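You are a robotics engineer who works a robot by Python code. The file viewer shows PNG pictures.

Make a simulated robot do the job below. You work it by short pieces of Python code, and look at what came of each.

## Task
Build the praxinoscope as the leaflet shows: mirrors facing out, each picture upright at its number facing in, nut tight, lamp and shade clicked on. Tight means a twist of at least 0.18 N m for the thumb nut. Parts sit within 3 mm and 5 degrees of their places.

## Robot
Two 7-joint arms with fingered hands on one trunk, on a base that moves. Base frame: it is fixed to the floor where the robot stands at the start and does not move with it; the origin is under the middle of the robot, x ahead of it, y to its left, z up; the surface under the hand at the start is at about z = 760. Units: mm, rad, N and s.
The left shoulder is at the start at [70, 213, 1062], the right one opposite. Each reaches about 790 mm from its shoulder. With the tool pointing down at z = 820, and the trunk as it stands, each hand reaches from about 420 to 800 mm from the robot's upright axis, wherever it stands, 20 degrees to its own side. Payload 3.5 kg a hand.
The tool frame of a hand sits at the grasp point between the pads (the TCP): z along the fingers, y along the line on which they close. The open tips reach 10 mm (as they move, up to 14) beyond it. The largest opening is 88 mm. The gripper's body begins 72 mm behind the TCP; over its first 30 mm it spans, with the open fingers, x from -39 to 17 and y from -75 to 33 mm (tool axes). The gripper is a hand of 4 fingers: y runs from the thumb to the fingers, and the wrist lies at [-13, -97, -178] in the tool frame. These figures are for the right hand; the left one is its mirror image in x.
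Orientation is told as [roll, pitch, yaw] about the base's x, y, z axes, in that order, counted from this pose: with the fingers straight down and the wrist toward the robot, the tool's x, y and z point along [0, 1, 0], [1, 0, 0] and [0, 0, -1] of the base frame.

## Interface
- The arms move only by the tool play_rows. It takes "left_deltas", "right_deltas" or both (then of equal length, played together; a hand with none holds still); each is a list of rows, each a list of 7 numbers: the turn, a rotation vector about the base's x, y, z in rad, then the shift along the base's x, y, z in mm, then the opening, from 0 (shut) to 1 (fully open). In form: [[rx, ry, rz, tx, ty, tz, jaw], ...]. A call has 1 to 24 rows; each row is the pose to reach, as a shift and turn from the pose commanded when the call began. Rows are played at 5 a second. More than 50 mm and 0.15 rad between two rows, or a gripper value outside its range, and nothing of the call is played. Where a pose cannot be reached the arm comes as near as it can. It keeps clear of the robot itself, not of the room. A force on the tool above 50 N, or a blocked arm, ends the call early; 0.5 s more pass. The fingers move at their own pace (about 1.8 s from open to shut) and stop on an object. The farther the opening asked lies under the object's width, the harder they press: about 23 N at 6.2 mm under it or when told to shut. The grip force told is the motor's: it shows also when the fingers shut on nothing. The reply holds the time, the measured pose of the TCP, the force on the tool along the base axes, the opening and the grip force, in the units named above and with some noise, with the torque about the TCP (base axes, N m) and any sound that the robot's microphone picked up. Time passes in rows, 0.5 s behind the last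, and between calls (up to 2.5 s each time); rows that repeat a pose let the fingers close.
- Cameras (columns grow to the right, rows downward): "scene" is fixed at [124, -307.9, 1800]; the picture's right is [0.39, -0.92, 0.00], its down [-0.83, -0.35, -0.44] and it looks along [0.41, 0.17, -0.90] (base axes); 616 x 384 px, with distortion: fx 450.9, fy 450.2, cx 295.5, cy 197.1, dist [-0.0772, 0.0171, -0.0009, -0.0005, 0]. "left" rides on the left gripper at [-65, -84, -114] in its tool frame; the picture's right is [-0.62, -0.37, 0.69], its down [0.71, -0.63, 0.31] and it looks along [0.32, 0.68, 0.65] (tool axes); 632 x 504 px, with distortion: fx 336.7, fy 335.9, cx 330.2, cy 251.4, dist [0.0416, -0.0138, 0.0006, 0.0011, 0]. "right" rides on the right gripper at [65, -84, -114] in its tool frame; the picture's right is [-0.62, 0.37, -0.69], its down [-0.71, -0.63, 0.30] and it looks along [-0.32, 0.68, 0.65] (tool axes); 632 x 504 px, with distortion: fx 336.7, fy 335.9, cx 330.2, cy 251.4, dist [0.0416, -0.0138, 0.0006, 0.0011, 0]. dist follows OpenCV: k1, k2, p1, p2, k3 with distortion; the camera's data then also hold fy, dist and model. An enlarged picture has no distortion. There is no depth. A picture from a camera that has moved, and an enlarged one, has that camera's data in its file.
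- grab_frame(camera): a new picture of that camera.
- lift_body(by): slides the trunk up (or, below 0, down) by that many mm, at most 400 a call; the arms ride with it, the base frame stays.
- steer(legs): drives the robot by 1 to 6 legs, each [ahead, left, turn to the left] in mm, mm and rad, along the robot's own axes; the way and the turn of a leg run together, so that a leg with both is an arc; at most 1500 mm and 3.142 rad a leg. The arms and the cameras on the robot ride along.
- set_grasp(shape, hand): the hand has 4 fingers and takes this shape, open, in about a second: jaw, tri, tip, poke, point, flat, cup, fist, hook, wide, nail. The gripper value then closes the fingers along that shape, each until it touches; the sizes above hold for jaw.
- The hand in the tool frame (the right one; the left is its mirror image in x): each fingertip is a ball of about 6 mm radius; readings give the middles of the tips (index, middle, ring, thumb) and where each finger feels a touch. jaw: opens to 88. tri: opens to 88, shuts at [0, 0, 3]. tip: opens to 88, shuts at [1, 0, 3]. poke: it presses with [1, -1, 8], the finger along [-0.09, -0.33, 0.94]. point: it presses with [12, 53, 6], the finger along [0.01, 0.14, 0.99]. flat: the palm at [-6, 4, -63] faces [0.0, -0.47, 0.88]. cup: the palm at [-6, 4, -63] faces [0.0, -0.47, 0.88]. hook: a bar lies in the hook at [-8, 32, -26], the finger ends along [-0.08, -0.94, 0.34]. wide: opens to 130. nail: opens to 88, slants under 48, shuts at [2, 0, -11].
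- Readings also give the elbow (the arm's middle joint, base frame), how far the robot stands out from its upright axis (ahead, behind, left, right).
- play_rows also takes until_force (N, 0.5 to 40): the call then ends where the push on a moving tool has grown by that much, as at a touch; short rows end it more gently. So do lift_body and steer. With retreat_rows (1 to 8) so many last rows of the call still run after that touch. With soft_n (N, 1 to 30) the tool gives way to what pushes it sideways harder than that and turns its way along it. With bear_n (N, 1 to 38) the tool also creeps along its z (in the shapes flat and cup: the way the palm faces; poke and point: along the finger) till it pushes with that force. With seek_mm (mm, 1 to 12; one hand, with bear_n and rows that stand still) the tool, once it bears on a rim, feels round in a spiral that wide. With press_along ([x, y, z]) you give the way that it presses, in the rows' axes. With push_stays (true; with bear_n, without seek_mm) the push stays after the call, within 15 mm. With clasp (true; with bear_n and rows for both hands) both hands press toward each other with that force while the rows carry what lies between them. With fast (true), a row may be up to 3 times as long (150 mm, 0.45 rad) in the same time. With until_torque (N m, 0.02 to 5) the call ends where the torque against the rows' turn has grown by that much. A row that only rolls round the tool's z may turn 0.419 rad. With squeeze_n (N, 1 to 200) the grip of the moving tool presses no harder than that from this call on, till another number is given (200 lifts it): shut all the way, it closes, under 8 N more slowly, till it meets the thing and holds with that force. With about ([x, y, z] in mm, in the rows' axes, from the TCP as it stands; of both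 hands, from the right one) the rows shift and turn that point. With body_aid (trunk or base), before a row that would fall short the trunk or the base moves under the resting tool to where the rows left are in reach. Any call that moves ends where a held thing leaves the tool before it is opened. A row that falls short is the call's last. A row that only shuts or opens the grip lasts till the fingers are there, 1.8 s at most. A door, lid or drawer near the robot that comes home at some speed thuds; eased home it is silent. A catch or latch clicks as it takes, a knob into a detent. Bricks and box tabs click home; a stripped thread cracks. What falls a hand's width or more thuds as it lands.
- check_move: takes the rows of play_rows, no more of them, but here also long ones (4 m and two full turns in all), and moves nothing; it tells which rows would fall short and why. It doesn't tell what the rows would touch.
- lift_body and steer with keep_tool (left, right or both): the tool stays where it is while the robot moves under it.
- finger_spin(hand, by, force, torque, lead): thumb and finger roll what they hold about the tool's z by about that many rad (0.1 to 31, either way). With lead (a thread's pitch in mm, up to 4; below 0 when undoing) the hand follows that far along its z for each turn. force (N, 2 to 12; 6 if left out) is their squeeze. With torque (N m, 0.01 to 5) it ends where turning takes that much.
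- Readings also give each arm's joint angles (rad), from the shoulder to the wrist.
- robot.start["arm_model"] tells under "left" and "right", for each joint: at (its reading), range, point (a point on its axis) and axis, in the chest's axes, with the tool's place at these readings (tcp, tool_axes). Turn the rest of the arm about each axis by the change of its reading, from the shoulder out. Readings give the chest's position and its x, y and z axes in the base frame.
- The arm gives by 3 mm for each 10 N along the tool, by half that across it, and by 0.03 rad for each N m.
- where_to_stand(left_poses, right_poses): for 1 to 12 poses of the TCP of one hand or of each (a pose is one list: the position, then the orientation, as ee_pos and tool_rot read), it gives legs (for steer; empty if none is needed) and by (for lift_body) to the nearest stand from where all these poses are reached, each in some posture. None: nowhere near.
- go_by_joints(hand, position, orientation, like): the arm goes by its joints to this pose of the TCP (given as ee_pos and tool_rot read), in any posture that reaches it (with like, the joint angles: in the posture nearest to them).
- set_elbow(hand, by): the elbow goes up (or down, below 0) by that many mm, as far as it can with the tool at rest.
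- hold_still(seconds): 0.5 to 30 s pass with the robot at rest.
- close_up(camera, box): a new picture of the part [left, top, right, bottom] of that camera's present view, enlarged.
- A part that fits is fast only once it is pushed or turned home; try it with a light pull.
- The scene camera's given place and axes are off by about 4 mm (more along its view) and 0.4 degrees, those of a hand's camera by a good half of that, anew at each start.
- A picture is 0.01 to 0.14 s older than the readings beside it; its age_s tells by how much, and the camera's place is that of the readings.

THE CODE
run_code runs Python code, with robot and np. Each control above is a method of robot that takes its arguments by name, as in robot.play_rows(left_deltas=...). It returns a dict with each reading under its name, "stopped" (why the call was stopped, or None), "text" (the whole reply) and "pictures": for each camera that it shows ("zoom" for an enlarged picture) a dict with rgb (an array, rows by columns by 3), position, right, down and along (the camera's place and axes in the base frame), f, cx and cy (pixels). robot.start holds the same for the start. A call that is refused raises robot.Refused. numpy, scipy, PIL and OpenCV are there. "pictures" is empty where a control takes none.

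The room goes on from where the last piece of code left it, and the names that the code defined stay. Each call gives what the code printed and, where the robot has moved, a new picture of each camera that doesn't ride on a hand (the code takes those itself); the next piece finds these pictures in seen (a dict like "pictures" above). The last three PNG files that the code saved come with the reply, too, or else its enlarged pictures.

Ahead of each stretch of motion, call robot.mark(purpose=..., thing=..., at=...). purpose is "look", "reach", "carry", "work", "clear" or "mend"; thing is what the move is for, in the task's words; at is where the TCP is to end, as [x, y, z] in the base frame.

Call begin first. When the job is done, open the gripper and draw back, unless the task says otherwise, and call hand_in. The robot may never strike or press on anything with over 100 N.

Request:
begin()

```text
The code runs in /workdir/runs/start0.
time_s: 0.0
left_ee_pos: [561.8, -1.4, 1114.8]
left_tool_rot: [0.001, 0.001, 0.0]
left_contact_force: [-0.3, -1.0, -0.7]
left_torque: [-0.01, -0.02, -0.01]
left_grip_width: 87.5
left_grasp_force: 0.0
left_shape: jaw
left_fingertips: [[-4.5, 48.6, 2.0], [9.7, 49.1, 3.3], [23.5, 50.4, -0.4], [-0.2, -50.7, 1.3]]
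left_joint angles: [2.695, -0.162, 0.656, 1.26, 0.698, -0.721, -0.038]
left_elbow: [215.7, 150.2, 1310.9]
right_ee_pos: [326.5, -458.2, 1118.5]
right_tool_rot: [0.003, 0.003, 0.0]
right_contact_force: [0.2, -1.3, -0.6]
right_torque: [0.04, -0.01, 0.0]
right_grip_width: 87.6
right_grasp_force: 0.0
right_shape: jaw
right_fingertips: [[4.6, 49.5, 2.4], [-8.2, 50.4, 2.7], [-22.7, 49.7, 0.6], [0.5, -49.8, 1.1]]
right_joint angles: [2.964, -0.017, -1.403, 1.847, -1.189, -0.672, -0.326]
right_elbow: [125.8, -237.5, 1351.9]
trunk travel left (down, up): [-625.0, 215.0]
robot x, y, heading: [-3.8, 3.0, -0.001]
stands out: [626.0, 265.0, 272.0, 516.0]
chest position: [3.0, -1.3, 1061.6]
chest axes: [[1.0, 0.0, -0.0022], [0.0, 1.0, 0.0014], [0.0022, -0.0014, 1.0]]
at 0 s; pictures: scene
```

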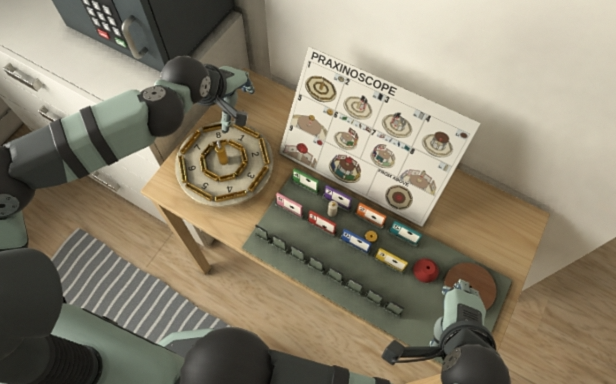

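```python
from PIL import Image
import cv2
print(robot.start.keys())
def sv(p,name,scale=1):
    im=Image.fromarray(p['rgb'].astype(np.uint8))
    if scale!=1: im=im.resize((int(im.width*scale),int(im.height*scale)),Image.LANCZOS)
    im.save(name)
r=robot.close_up(camera='scene',box=[275,40,485,230])
p=r['pictures']['zoom']; print(p['rgb'].shape,{k:v for k,v in p.items() if k!='rgb'})
sv(p,'a.png')
r=robot.close_up(camera='scene',box=[165,110,285,215]); sv(r['pictures']['zoom'],'b.png')
r=robot.close_up(camera='scene',box=[240,160,510,340]); sv(r['pictures']['zoom'],'c.png')
print(robot.start['arm_model'])
```

```text
dict_keys(['stopped', 'text', 'time_s', 'left_ee_pos', 'left_tool_rot', 'left_contact_force', 'left_torque', 'left_grip_width', 'left_grasp_force', 'left_shape', 'left_fingertips', 'left_joint angles', 'left_elbow', 'right_ee_pos', 'right_tool_rot', 'right_contact_force', 'right_torque', 'right_grip_width', 'right_grasp_force', 'right_shape', 'right_fingertips', 'right_joint angles', 'right_elbow', 'trunk travel left (down, up)', 'robot x, y, heading', 'stands out', 'chest position', 'chest axes', 'pictures', 'arm_model'])
(385, 616, 3) {'position': array([ 124. , -307.9, 1800. ]), 'right': array([ 0.3857, -0.9226,  0.    ]), 'down': array([-0.8265, -0.3455, -0.4444]), 'along': array([ 0.4101,  0.1714, -0.8958]), 'f': 893.3, 'cx': 136.3, 'cy': 318.5, 'age_s': 0.106}
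{'left': {'at': [2.69496, -0.16249, 0.65572, 1.2603, 0.69778, -0.72152, -0.03927], 'range': [[-1.15192, 2.96706], [-0.40143, 2.56563], [-2.56563, 2.56563], [0.03491, 2.51327], [-1.46608, 1.46608], [-2.00713, 2.00713], [-3.00197, 3.00197]], 'point': [[67.6, 146.8, 0.1], [67.6, 214.3, 0.0], [105.2, 200.1, 78.9], [212.3, 149.5, 250.6], [388.8, 12.5, 248.7], [459.6, 14.3, 234.4], [492.9, 14.2, 190.5]], 'axis': [[0.0, -1.0, 0.0014], [-0.9029, 0.0006, 0.4299], [-0.4242, 0.1605, -0.8912], [0.6056, 0.782, -0.1474], [0.1983, 0.0311, 0.9797], [0.0311, -0.9992, 0.0254], [-0.6045, 0.0014, 0.7966]], 'slides': [False, False, False, False, False, False, False], 'tcp': [557.1, 1.4, 56.9], 'tool_axes': [[0.0001, 1.0, -0.0017], [1.0, -0.0001, 0.0034], [0.0034, -0.0017, -1.0]]}, 'right': {'at': [2.96305, -0.01763, -1.40272, 1.84621, -1.18909, -0.67143, -0.32707], 'range': [[-1.15192, 2.96706], [-0.40143, 2.56563], [-2.56563, 2.56563], [0.03491, 2.51327], [-1.46608, 1.46608], [-2.00713, 2.00713], [-3.00197, 3.00197]], 'point': [[67.6, -144.0, 0.5], [67.6, -211.5, 0.6], [83.1, -209.8, 87.7], [124.2, -234.4, 290.7], [155.6, -452.9, 256.4], [223.8, -467.4, 237.1], [257.1, -467.5, 193.3]], 'axis': [[0.0, -1.0, 0.0014], [0.9845, -0.0002, -0.1754], [0.1754, 0.019, 0.9843], [0.9701, 0.1671, -0.1761], [-0.2144, 0.2499, -0.9442], [-0.2558, -0.9474, -0.1926], [0.6046, -0.0013, -0.7966]], 'slides': [False, False, False, False, False, False, False], 'tcp': [321.3, -455.1, 59.6], 'tool_axes': [[-0.0001, 1.0, -0.0017], [1.0, 0.0001, 0.0034], [0.0034, -0.0017, -1.0]]}}
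at 0 s; pictures: a.png, b.png, c.png
```

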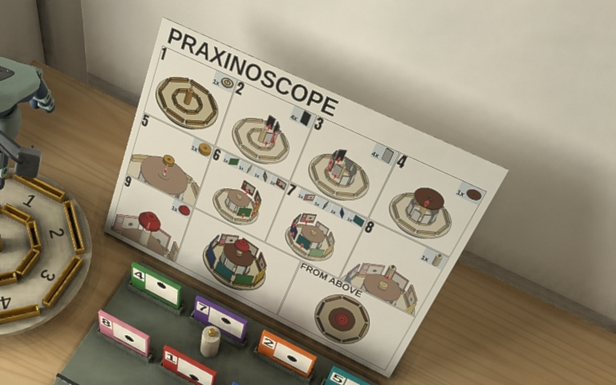

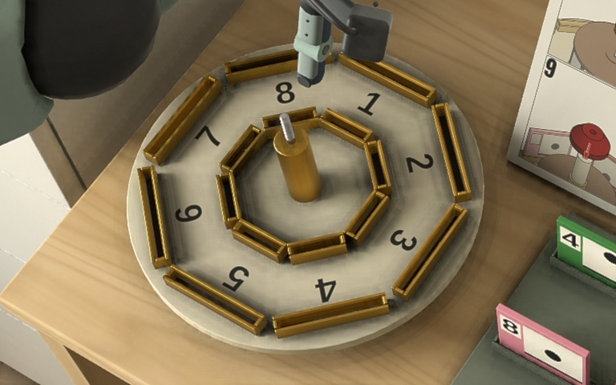

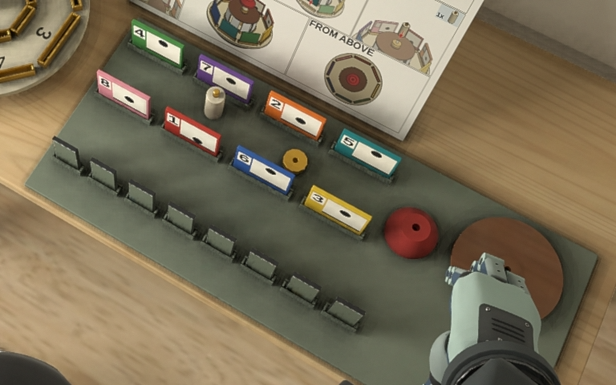

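```python
def zoom(cam,box):
    return robot.close_up(camera=cam,box=[float(b) for b in box])['pictures']['zoom']
def grid(ims,cols,name,scale=1):
    h=max(i.shape[0] for i in ims);w=max(i.shape[1] for i in ims)
    rows=(len(ims)+cols-1)//cols
    G=np.zeros((rows*h,cols*w,3),np.uint8)
    for k,i in enumerate(ims):
        G[(k//cols)*h:(k//cols)*h+i.shape[0],(k%cols)*w:(k%cols)*w+i.shape[1]]=i
    im=Image.fromarray(G)
    if scale!=1: im=im.resize((int(im.width*scale),int(im.height*scale)),Image.LANCZOS)
    im.save(name)
def zc(cam,c,w=100):
    h=w*384/616 if cam=='scene' else w*504/632
    return zoom(cam,[c[0]-w/2,c[1]-h/2,c[0]+w/2,c[1]+h/2])
grid([zc('scene',c,80)['rgb'] for c in [(323,85),(360,103),(398,122),(440,142)]],2,'a.png',1.3)
grid([zc('scene',c,80)['rgb'] for c in [(310,123),(347,135),(384,153),(422,176)]],2,'b.png',1.3)
grid([zc('scene',c,80)['rgb'] for c in [(303,150),(345,168),(400,194),(335,210)]],2,'c.png',1.3)
```

```text
at 0 s; pictures: a.png, b.png, c.png
```

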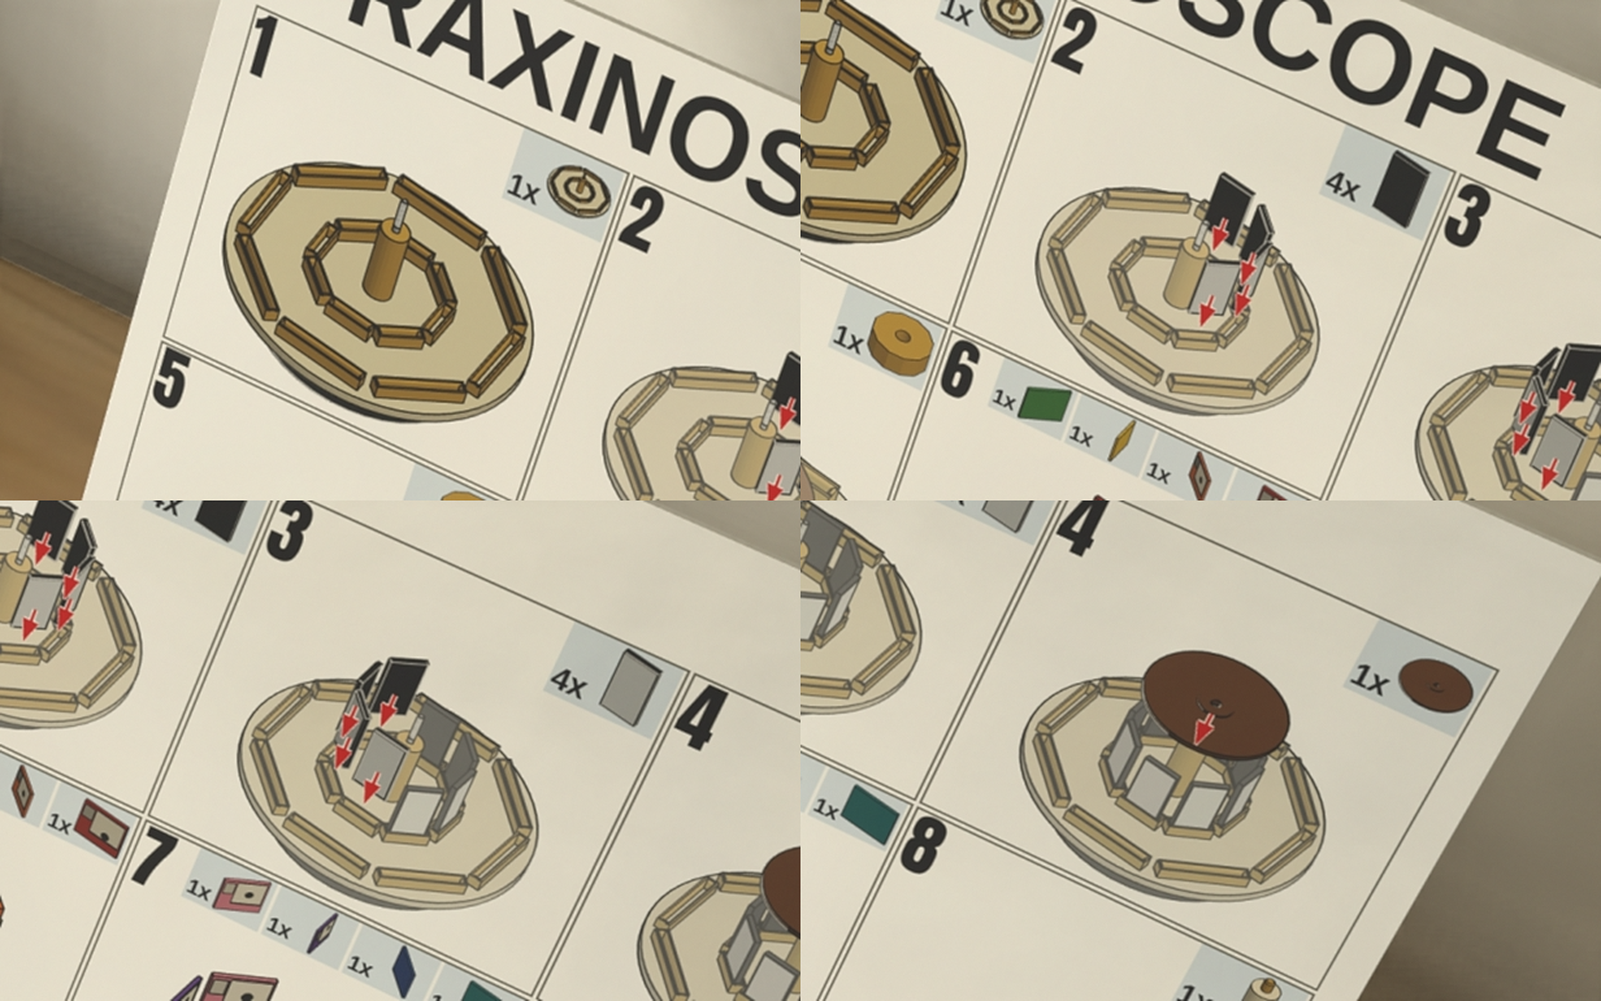

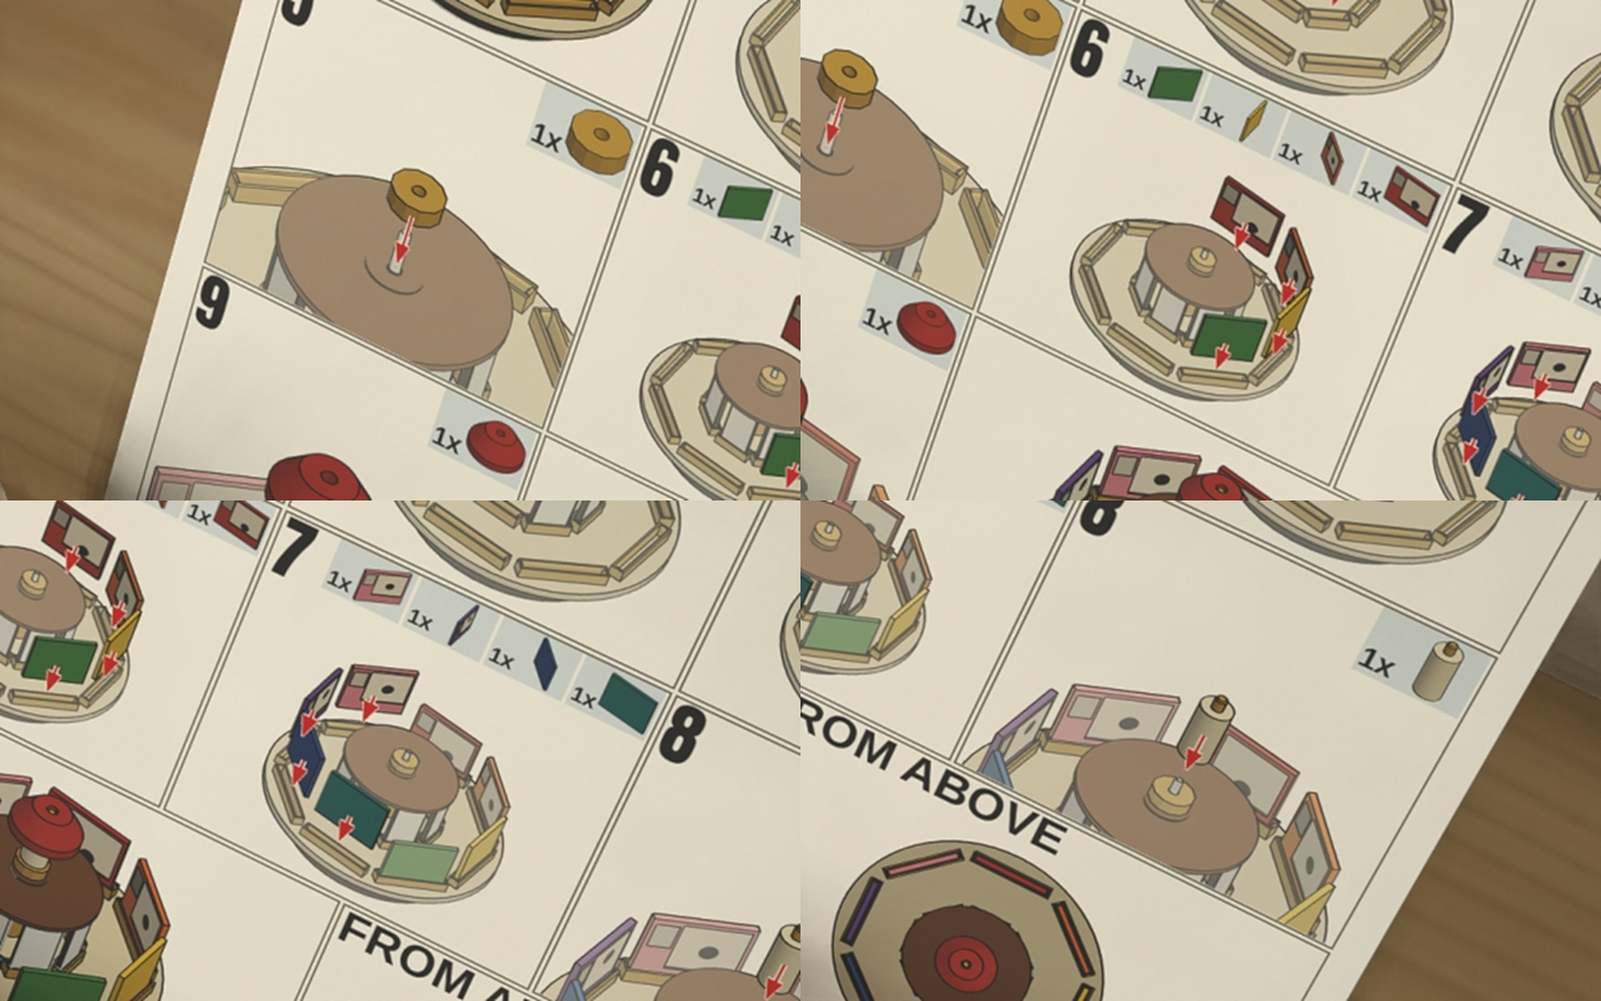

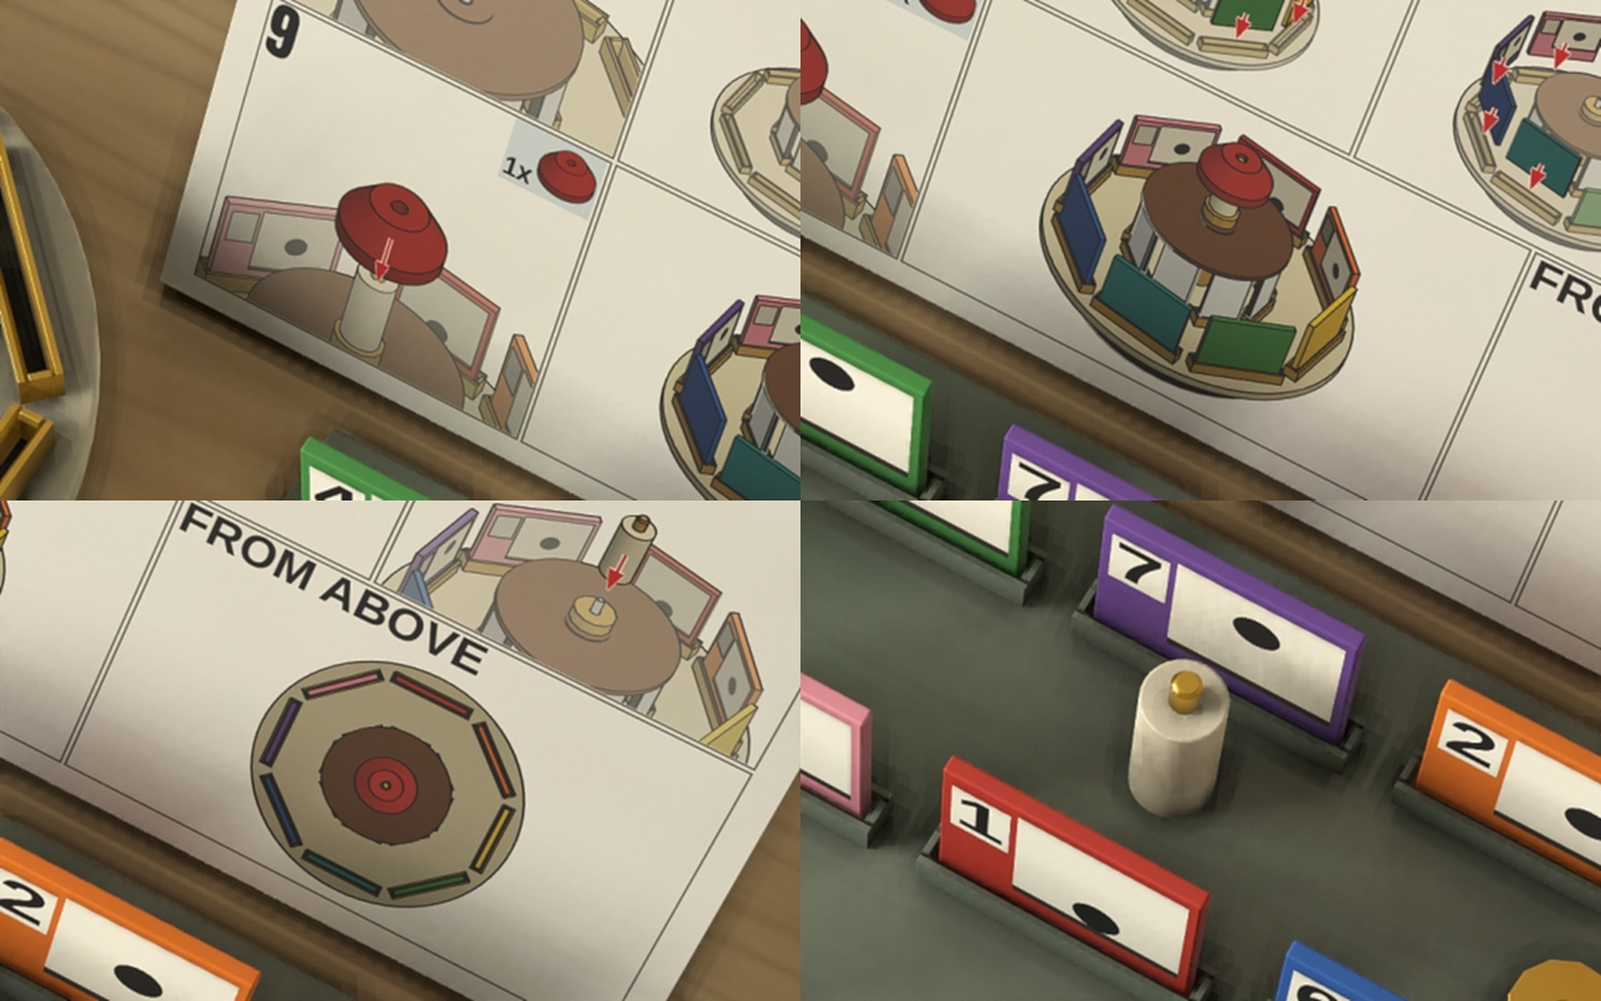

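```python
grid([zc('scene',c,70)['rgb'] for c in [(275,242),(315,264),(350,287),(385,304)]],2,'a.png',1.3)
grid([zc('scene',c,70)['rgb'] for c in [(375,235),(430,270),(470,290),(225,160)]],2,'b.png',1.3)
pl=robot.grab_frame(camera='left')['pictures']['left']; pr=robot.grab_frame(camera='right')['pictures']['right']
grid([pl['rgb'],pr['rgb']],2,'c.png',1.3)
print({k:v for k,v in pl.items() if k!='rgb'})
print({k:v for k,v in pr.items() if k!='rgb'})
print({k:v for k,v in robot.start['pictures']['scene'].items() if k!='rgb'})
```

```text
{'position': array([ 477.4,  -65.9, 1230.1]), 'right': array([-0.3693, -0.6196, -0.6926]), 'down': array([-0.6297,  0.7149, -0.3039]), 'along': array([ 0.6835,  0.3239, -0.6542]), 'f': 336.7, 'cx': 330.2, 'cy': 251.4, 'fy': 335.9, 'dist': array([ 0.0416, -0.0138,  0.0006,  0.0011,  0.    ]), 'model': 'radial', 'age_s': 0.018}
{'position': array([ 241.8, -393.8, 1234. ]), 'right': array([ 0.369 , -0.6205,  0.692 ]), 'down': array([-0.6307, -0.714 , -0.304 ]), 'along': array([ 0.6827, -0.3242, -0.6548]), 'f': 336.7, 'cx': 330.2, 'cy': 251.4, 'fy': 335.9, 'dist': array([ 0.0416, -0.0138,  0.0006,  0.0011,  0.    ]), 'model': 'radial', 'age_s': 0.042}
{'position': array([ 124. , -307.9, 1800. ]), 'right': array([ 0.3857, -0.9226,  0.    ]), 'down': array([-0.8265, -0.3455, -0.4444]), 'along': array([ 0.4101,  0.1714, -0.8958]), 'f': 450.9, 'cx': 295.5, 'cy': 197.1, 'fy': 450.2, 'dist': array([-0.0772,  0.0171, -0.0009, -0.0005,  0.    ]), 'model': 'radial', 'age_s': 0.106}
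at 0 s; pictures: a.png, b.png, c.png
```

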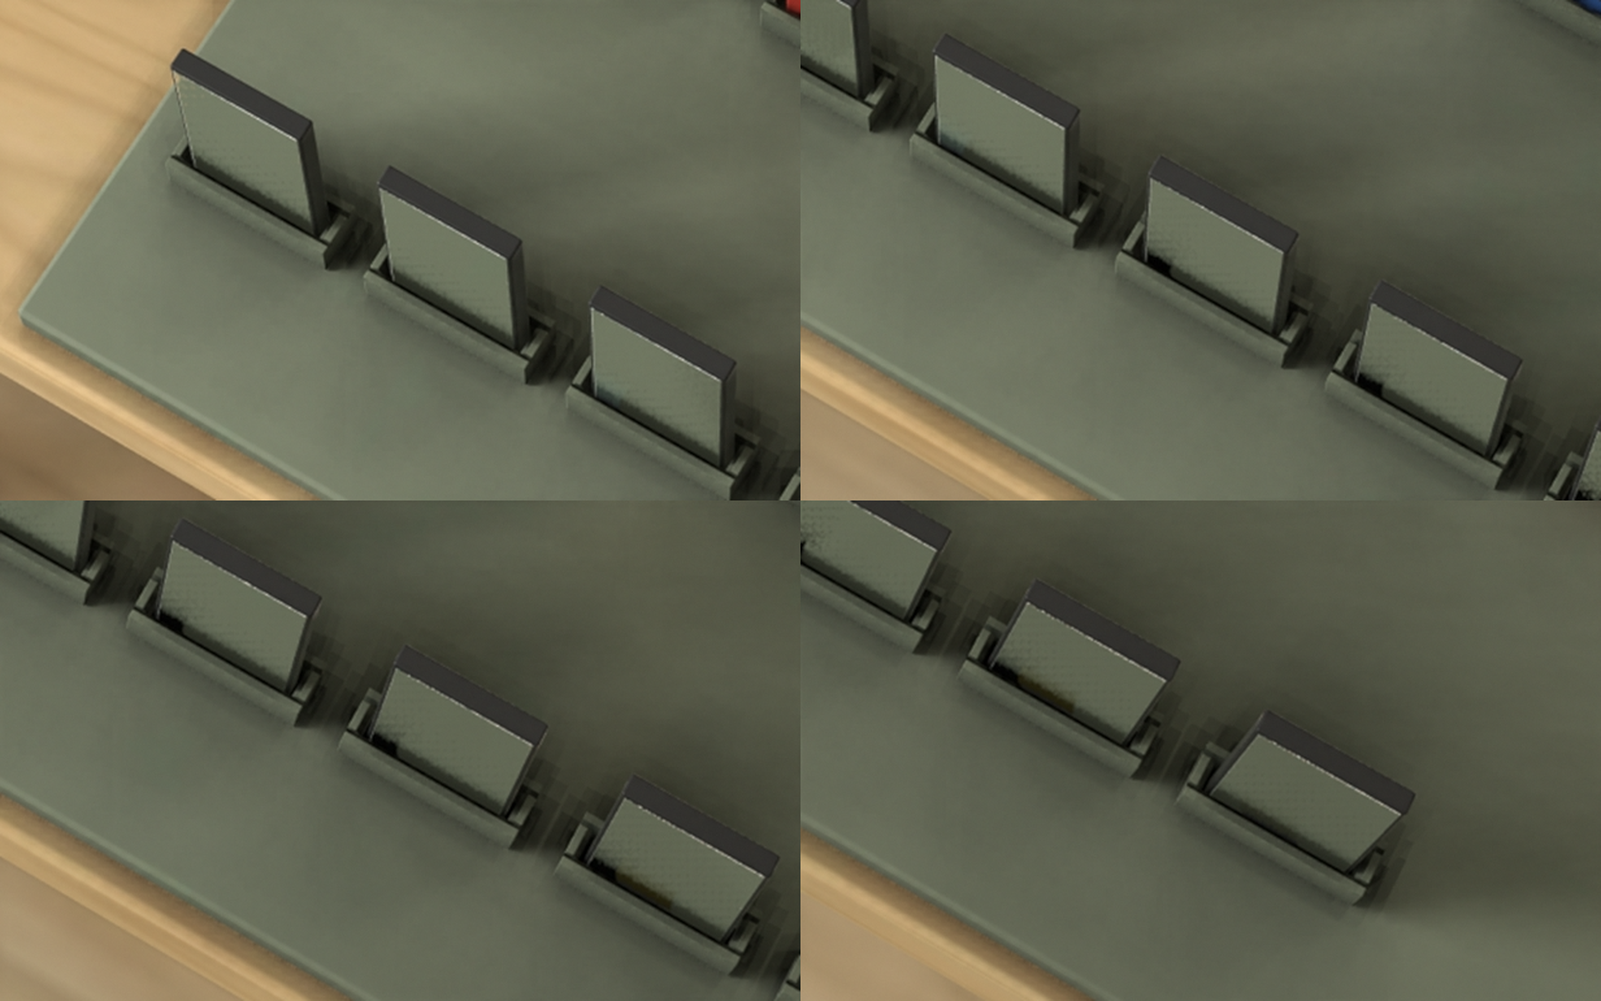

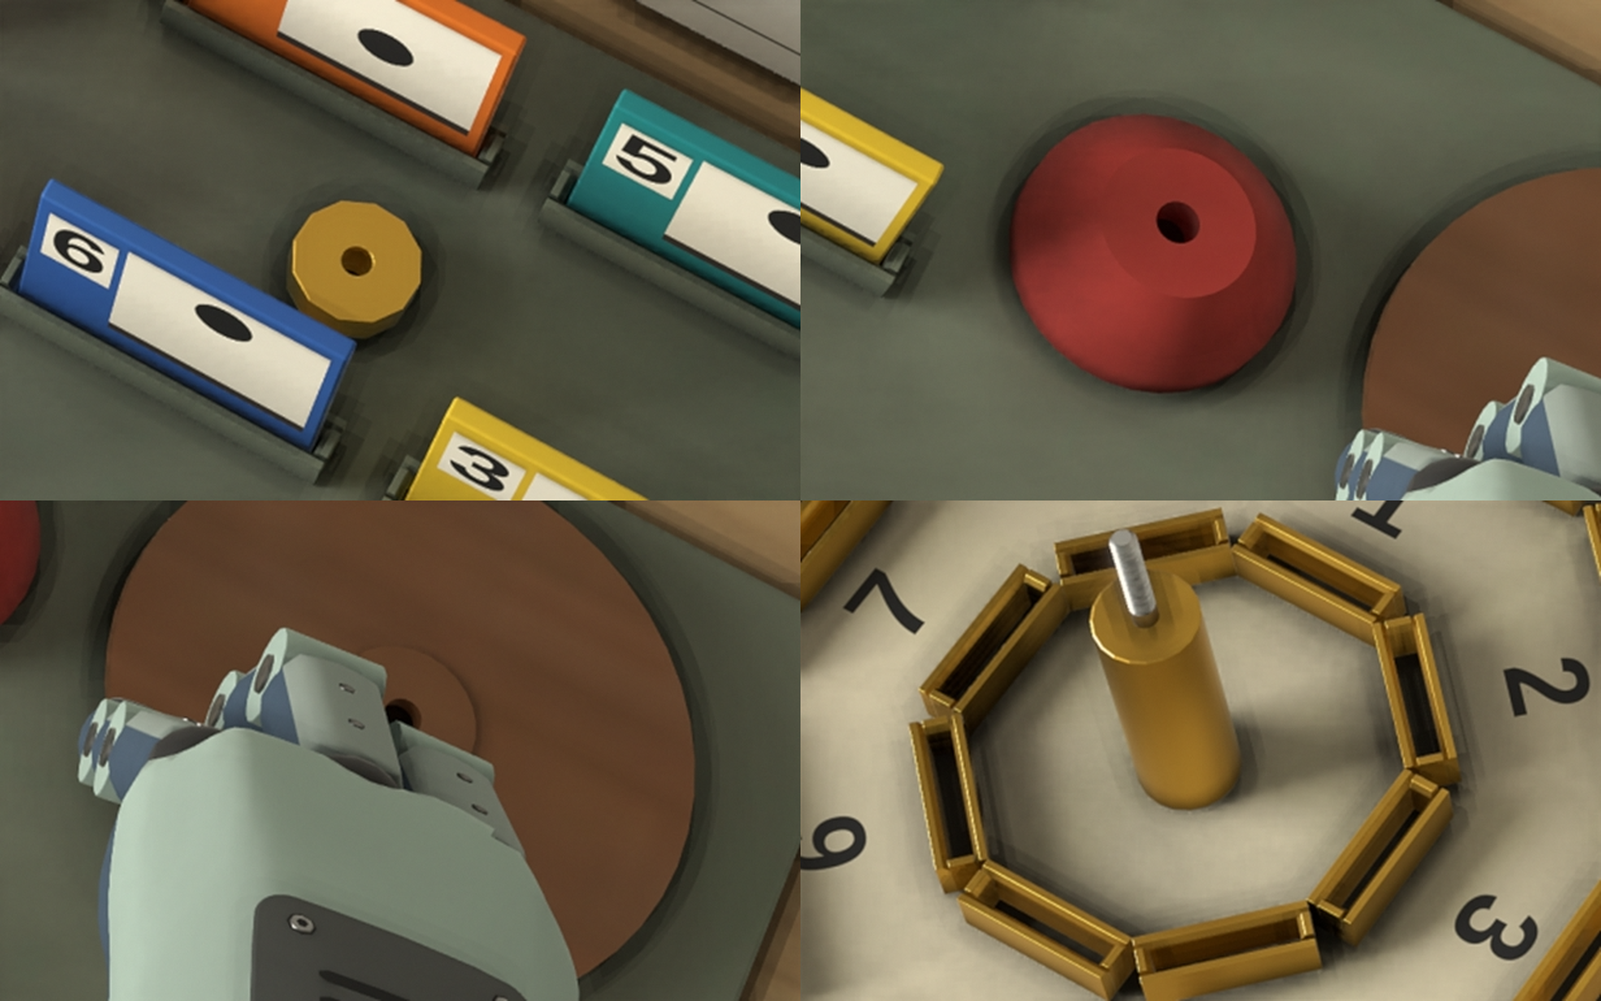

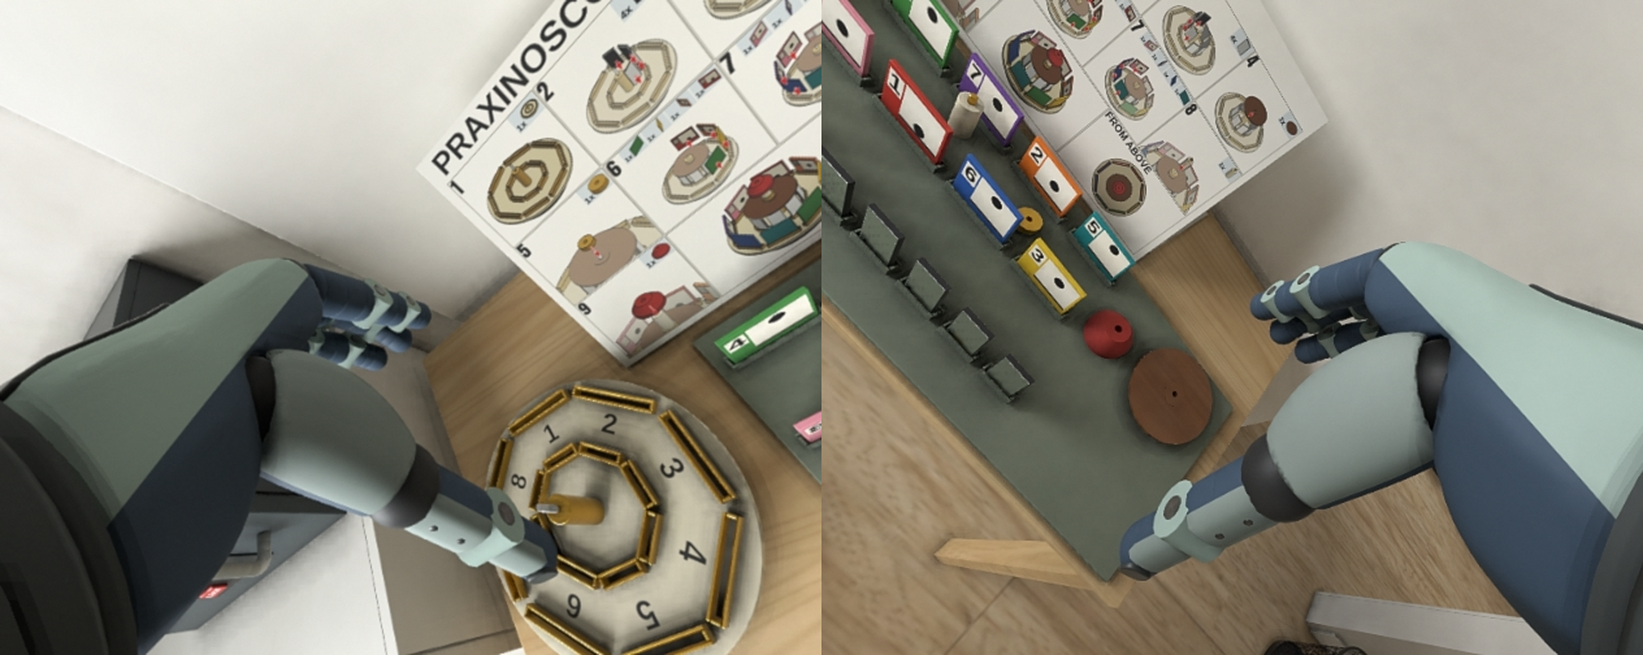

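```python
from scipy.spatial.transform import Rotation as Rot
from scipy.optimize import least_squares
import pickle
def camR(p):
    R=np.array([p['right'],p['down'],p['along']],float)
    U,S,Vt=np.linalg.svd(R); return U@Vt
def K(p): return np.array([[p['f'],0,p['cx']],[0,p.get('fy',p['f']),p['cy']],[0,0,1.]])
def proj(p,X):
    X=np.atleast_2d(np.array(X,float)); c=(X-p['position'])@camR(p).T
    x=c[:,0]/c[:,2];y=c[:,1]/c[:,2]
    if 'dist' in p and p['dist'] is not None:
        k1,k2,p1,p2,k3=p['dist'];r2=x*x+y*y;d=1+k1*r2+k2*r2*r2+k3*r2**3
        x,y=x*d+2*p1*x*y+p2*(r2+2*x*x),y*d+p1*(r2+2*y*y)+2*p2*x*y
    return np.c_[p['f']*x+p['cx'],p.get('fy',p['f'])*y+p['cy']]
def ray(p,uv):
    uv=np.array(uv,float).reshape(-1,1,2)
    d=p.get('dist',None)
    n=cv2.undistortPoints(uv,K(p),np.array(d) if d is not None else None).reshape(-1,2)
    v=np.c_[n,np.ones(len(n))]@camR(p)
    return v/np.linalg.norm(v,axis=1)[:,None]
def onz(p,uv,z):
    v=ray(p,uv); t=(z-p['position'][2])/v[:,2]; return np.squeeze(p['position']+v*t[:,None])
def tri(obs):
    A=np.zeros((3,3));b=np.zeros(3)
    for p,uv in obs:
        v=ray(p,uv)[0];M=np.eye(3)-np.outer(v,v);A+=M;b+=M@p['position']
    X=np.linalg.solve(A,b)
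    return X,[float(np.linalg.norm(np.cross(X-p['position'],ray(p,uv)[0]))) for p,uv in obs]
def ortho(p,c,z,half,s=4):
    # top view: up=+x, left=+y
    n=int(2*half*s); a=(np.arange(n)+.5)/s-half
    Y,X=np.meshgrid(c[1]-a,c[0]-a)
    uv=proj(p,np.c_[X.ravel(),Y.ravel(),np.full(X.size,z)]).astype(np.float32)
    return cv2.remap(p['rgb'].astype(np.uint8),uv[:,0].reshape(n,n),uv[:,1].reshape(n,n),cv2.INTER_CUBIC)
def zat(cam,X,w=100,base=None):
    b=base if base is not None else robot.grab_frame(camera=cam)['pictures'][cam]
    u=proj(b,X)[0]; H,W=b['rgb'].shape[:2]; h=w*H/W
    u=np.clip(u,[w/2,h/2],[W-w/2,H-h/2])
    return zc(cam,u,w)
S0=robot.start['pictures']['scene']
np.set_printoptions(precision=2,suppress=True,linewidth=160)
for n,uv in dict(wheel=(224,168),m1=(261,238),m8=(394,313),p4=(305,186),p8=(289,210),p5=(405,238),p3=(391,266),nut=(371,237),lamp=(332,212),shade=(426,270),lid=(470,287),t1=(142,190),t2=(549,213),lf1=(280,153),lf2=(420,228)).items():
    print(n,onz(S0,uv,765))
W_s=zoom('scene',[170,115,280,212]); W_l=zoom('left',[350,280,600,504])
print(W_s['rgb'].shape,W_l['rgb'].shape)
sv(W_s,'a.png',2);sv(W_l,'b.png',2)
```

```text
wheel [604.22  98.39 765.  ]
m1 [461.54 -75.03 765.  ]
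m8 [ 410.8 -432.7  765. ]
p4 [ 636.98 -120.18  765.  ]
p8 [ 557.81 -108.77  765.  ]
p5 [ 597.83 -402.43  765.  ]
p3 [ 515.74 -392.02  765.  ]
nut [ 568.11 -323.73  765.  ]
lamp [ 594.51 -211.04  765.  ]
shade [ 538.21 -473.12  765.  ]
lid [ 537.5  -582.27  765.  ]
t1 [462.53 266.89 765.  ]
t2 [ 807.43 -731.31  765.  ]
lf1 [704.25 -20.08 765.  ]
lf2 [ 637.97 -429.64  765.  ]
(385, 616, 3) (504, 632, 3)
at 0 s; pictures: a.png, b.png
```

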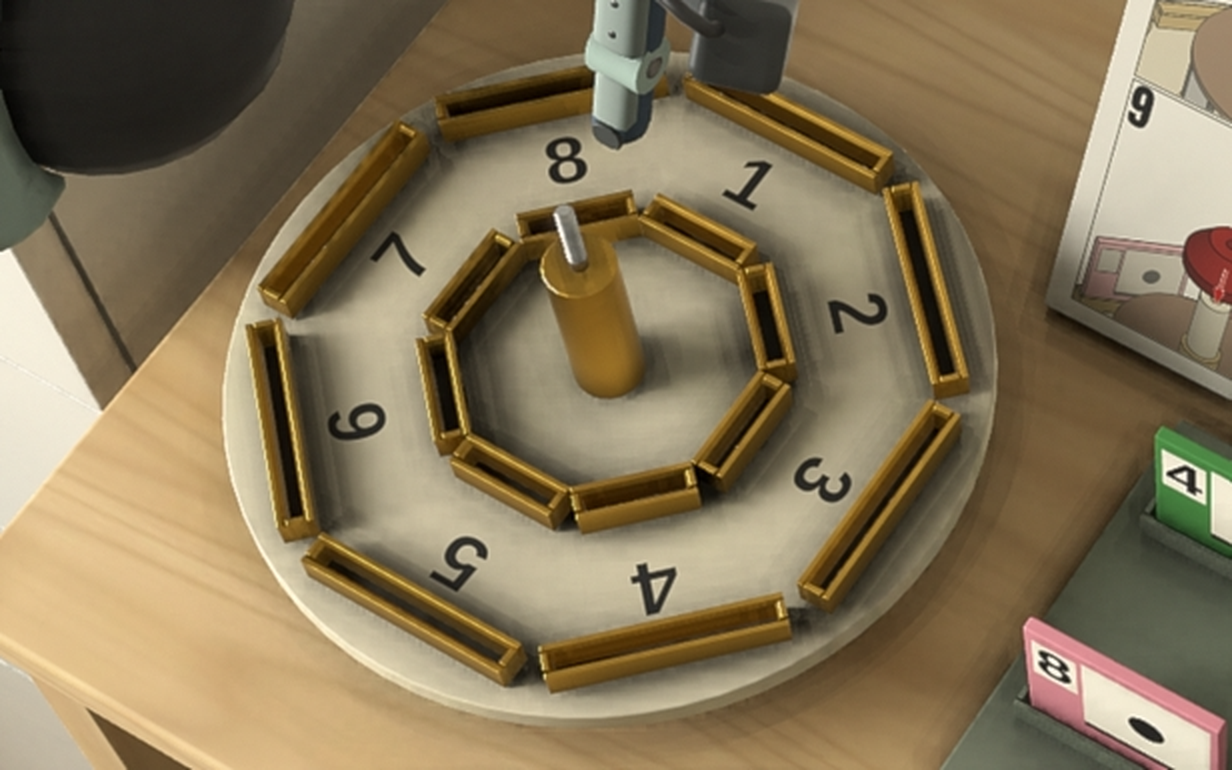

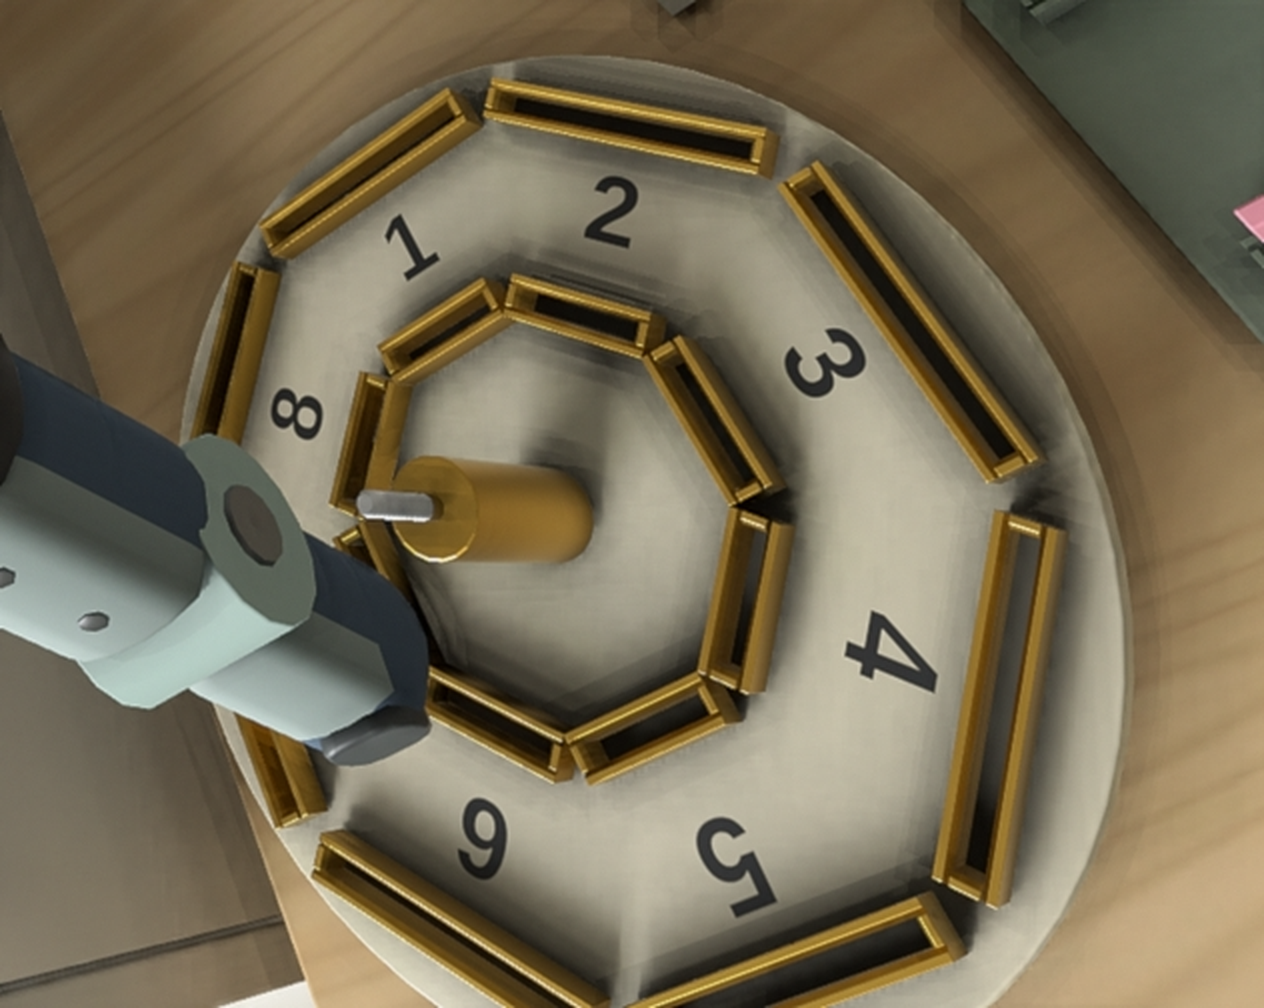

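```python
def h2(u,s=2): return (np.array(u,float)+.5)/s-.5
for n,a,b in [('studtop',(564,213),(367,503)),('posttop',(579,265),(434,509)),('4',(655,588),(893,653)),('2',(858,312),(612,212)),('1',(748,183),(411,247)),('6',(357,421),(483,838)),('s4a',(541,647),(1004,907)),('s4b',(784,594),(997,511)),('s2a',(886,186),(486,116)),('s2b',(968,384),(777,130))]:
    print(n,*tri([(W_s,h2(a)),(W_l,h2(b))]))
A_s=zoom('scene',[245,165,355,285]); A_r=zoom('right',[0,0,200,260])
B_s=zoom('scene',[335,195,450,325]); B_r=zoom('right',[60,100,320,350])
grid([A_s['rgb'],A_r['rgb']],2,'a.png',1.5);grid([B_s['rgb'],B_r['rgb']],2,'b.png',1.5)
```

```text
studtop [577.09  71.62 946.07] [0.7201213470676889, 0.7201213470677277]
posttop [577.77  72.49 917.44] [1.1908849433385256, 1.1908849433385633]
4 [526.77  37.4  827.87] [2.8175205607575124, 2.8175205607575062]
2 [637.72  21.76 830.29] [4.764990887796355, 4.7649908877962694]
1 [634.54  49.98 894.71] [3.1727727199130356, 3.1727727199130378]
6 [539.38 142.73 839.56] [0.22657000689731524, 0.22657000689717616]
s4a [482.01  44.08 863.45] [0.21525541302459453, 0.2152554130246182]
s4b [537.1   -0.93 832.68] [3.9815761207968454, 3.9815761207968303]
s2a [676.99  29.55 840.83] [5.691247480850672, 5.691247480850536]
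s2b [629.72 -20.87 823.79] [4.371879572507935, 4.371879572507733]
at 0 s; pictures: a.png, b.png
```

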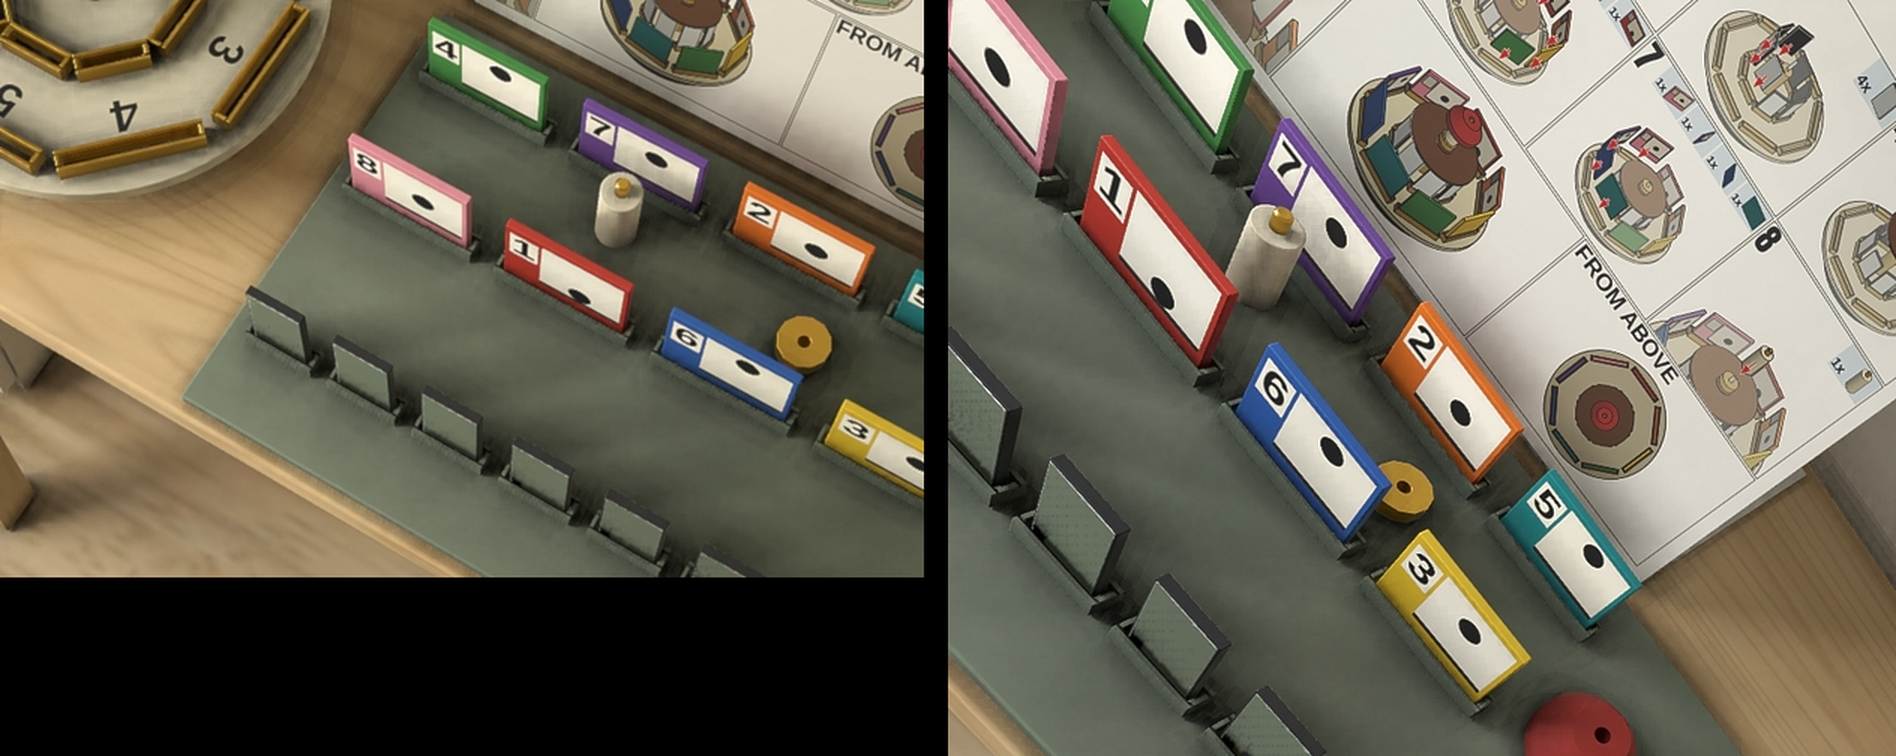

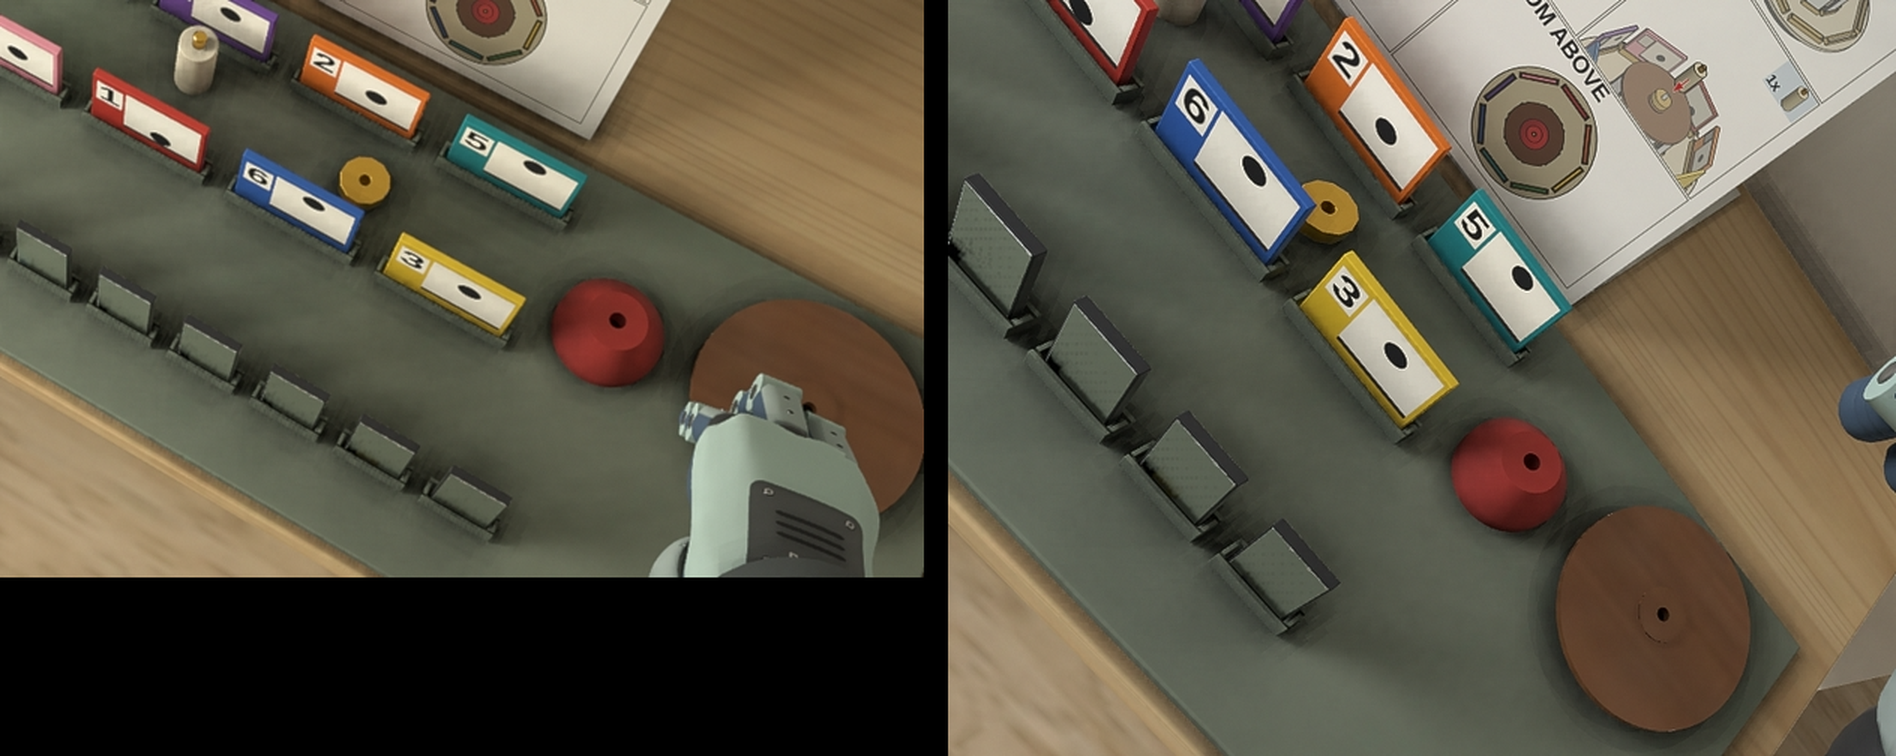

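```python
def g(u,k,s=1.5,w=632): return h2((u[0]-k*w*s,u[1]),s)
for n,a,b in [('nut hole',(365,180),(1328,207)),('shade hole',(617,320),(1531,461)),('ball6',(314,203),(1254,171)),('ball2',(376,98),(1386,131)),('ball5',(535,168),(1522,278)),('ball3',(470,292),(1395,355)),('3TL',(402,233),(1353,251)),('3TR',(525,298),(1459,383)),('m8 TLback',(456,466),(1284,519)),('m8 TRback',(512,498),(1340,583)),('m8 rack',(493,539),(1284,634)),('m5 TRback',(242,349),(1046,253))]:
    print(n,*tri([(B_s,g(a,0)),(B_r,g(b,1))]))
for n,a,b in [('lamp tip',(624,184),(1283,217)),('ball8',(423,202),(998,66)),('ball4',(500,73),(1196,36)),('ball7',(656,159),(1336,232)),('ball1',(579,296),(1162,293))]:
    print(n,*tri([(A_s,g(a,0)),(A_r,g(b,1))]))
print(onz(B_r,g((1662,614),1),770))
```

```text
nut hole [ 556.68 -319.65  791.06] [4.389118186488497, 4.38911818648866]
shade hole [ 538.13 -469.42  783.95] [3.487489236495304, 3.487489236495235]
ball6 [ 518.21 -298.84  826.89] [4.303125983967202, 4.303125983967221]
ball2 [ 595.73 -309.53  812.52] [4.37109883426454, 4.371098834264514]
ball5 [ 587.09 -400.39  820.43] [4.124635509659965, 4.1246355096602]
ball3 [ 508.74 -389.33  815.29] [4.162014807402973, 4.162014807402843]
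3TL [ 517.46 -346.52  836.14] [3.4895224437109174, 3.4895224437107975]
3TR [ 512.18 -415.56  828.57] [3.5365155389226577, 3.536515538922617]
m8 TLback [ 411.66 -407.86  837.98] [3.735405327172066, 3.7354053271719616]
m8 TRback [ 414.34 -440.4   817.99] [3.1959555647948594, 3.1959555647947377]
m8 rack [ 405.71 -444.69  763.06] [3.6825301164683792, 3.6825301164684485]
m5 TRback [ 422.33 -292.78  849.42] [3.222770693911867, 3.2227706939117935]
lamp tip [ 582.93 -210.25  832.28] [4.9189499566705575, 4.918949956670731]
ball8 [ 540.38 -120.89  820.26] [4.3130277559840025, 4.313027755983902]
ball4 [ 618.61 -130.    829.96] [4.562946346959409, 4.562946346959734]
ball7 [ 606.96 -219.38  823.39] [4.60308671878707, 4.603086718786896]
ball1 [ 528.74 -209.55  806.66] [4.409142791265682, 4.409142791265375]
[ 536.33 -577.26  770.  ]
at 0 s; pictures: none, as the robot has not moved
```

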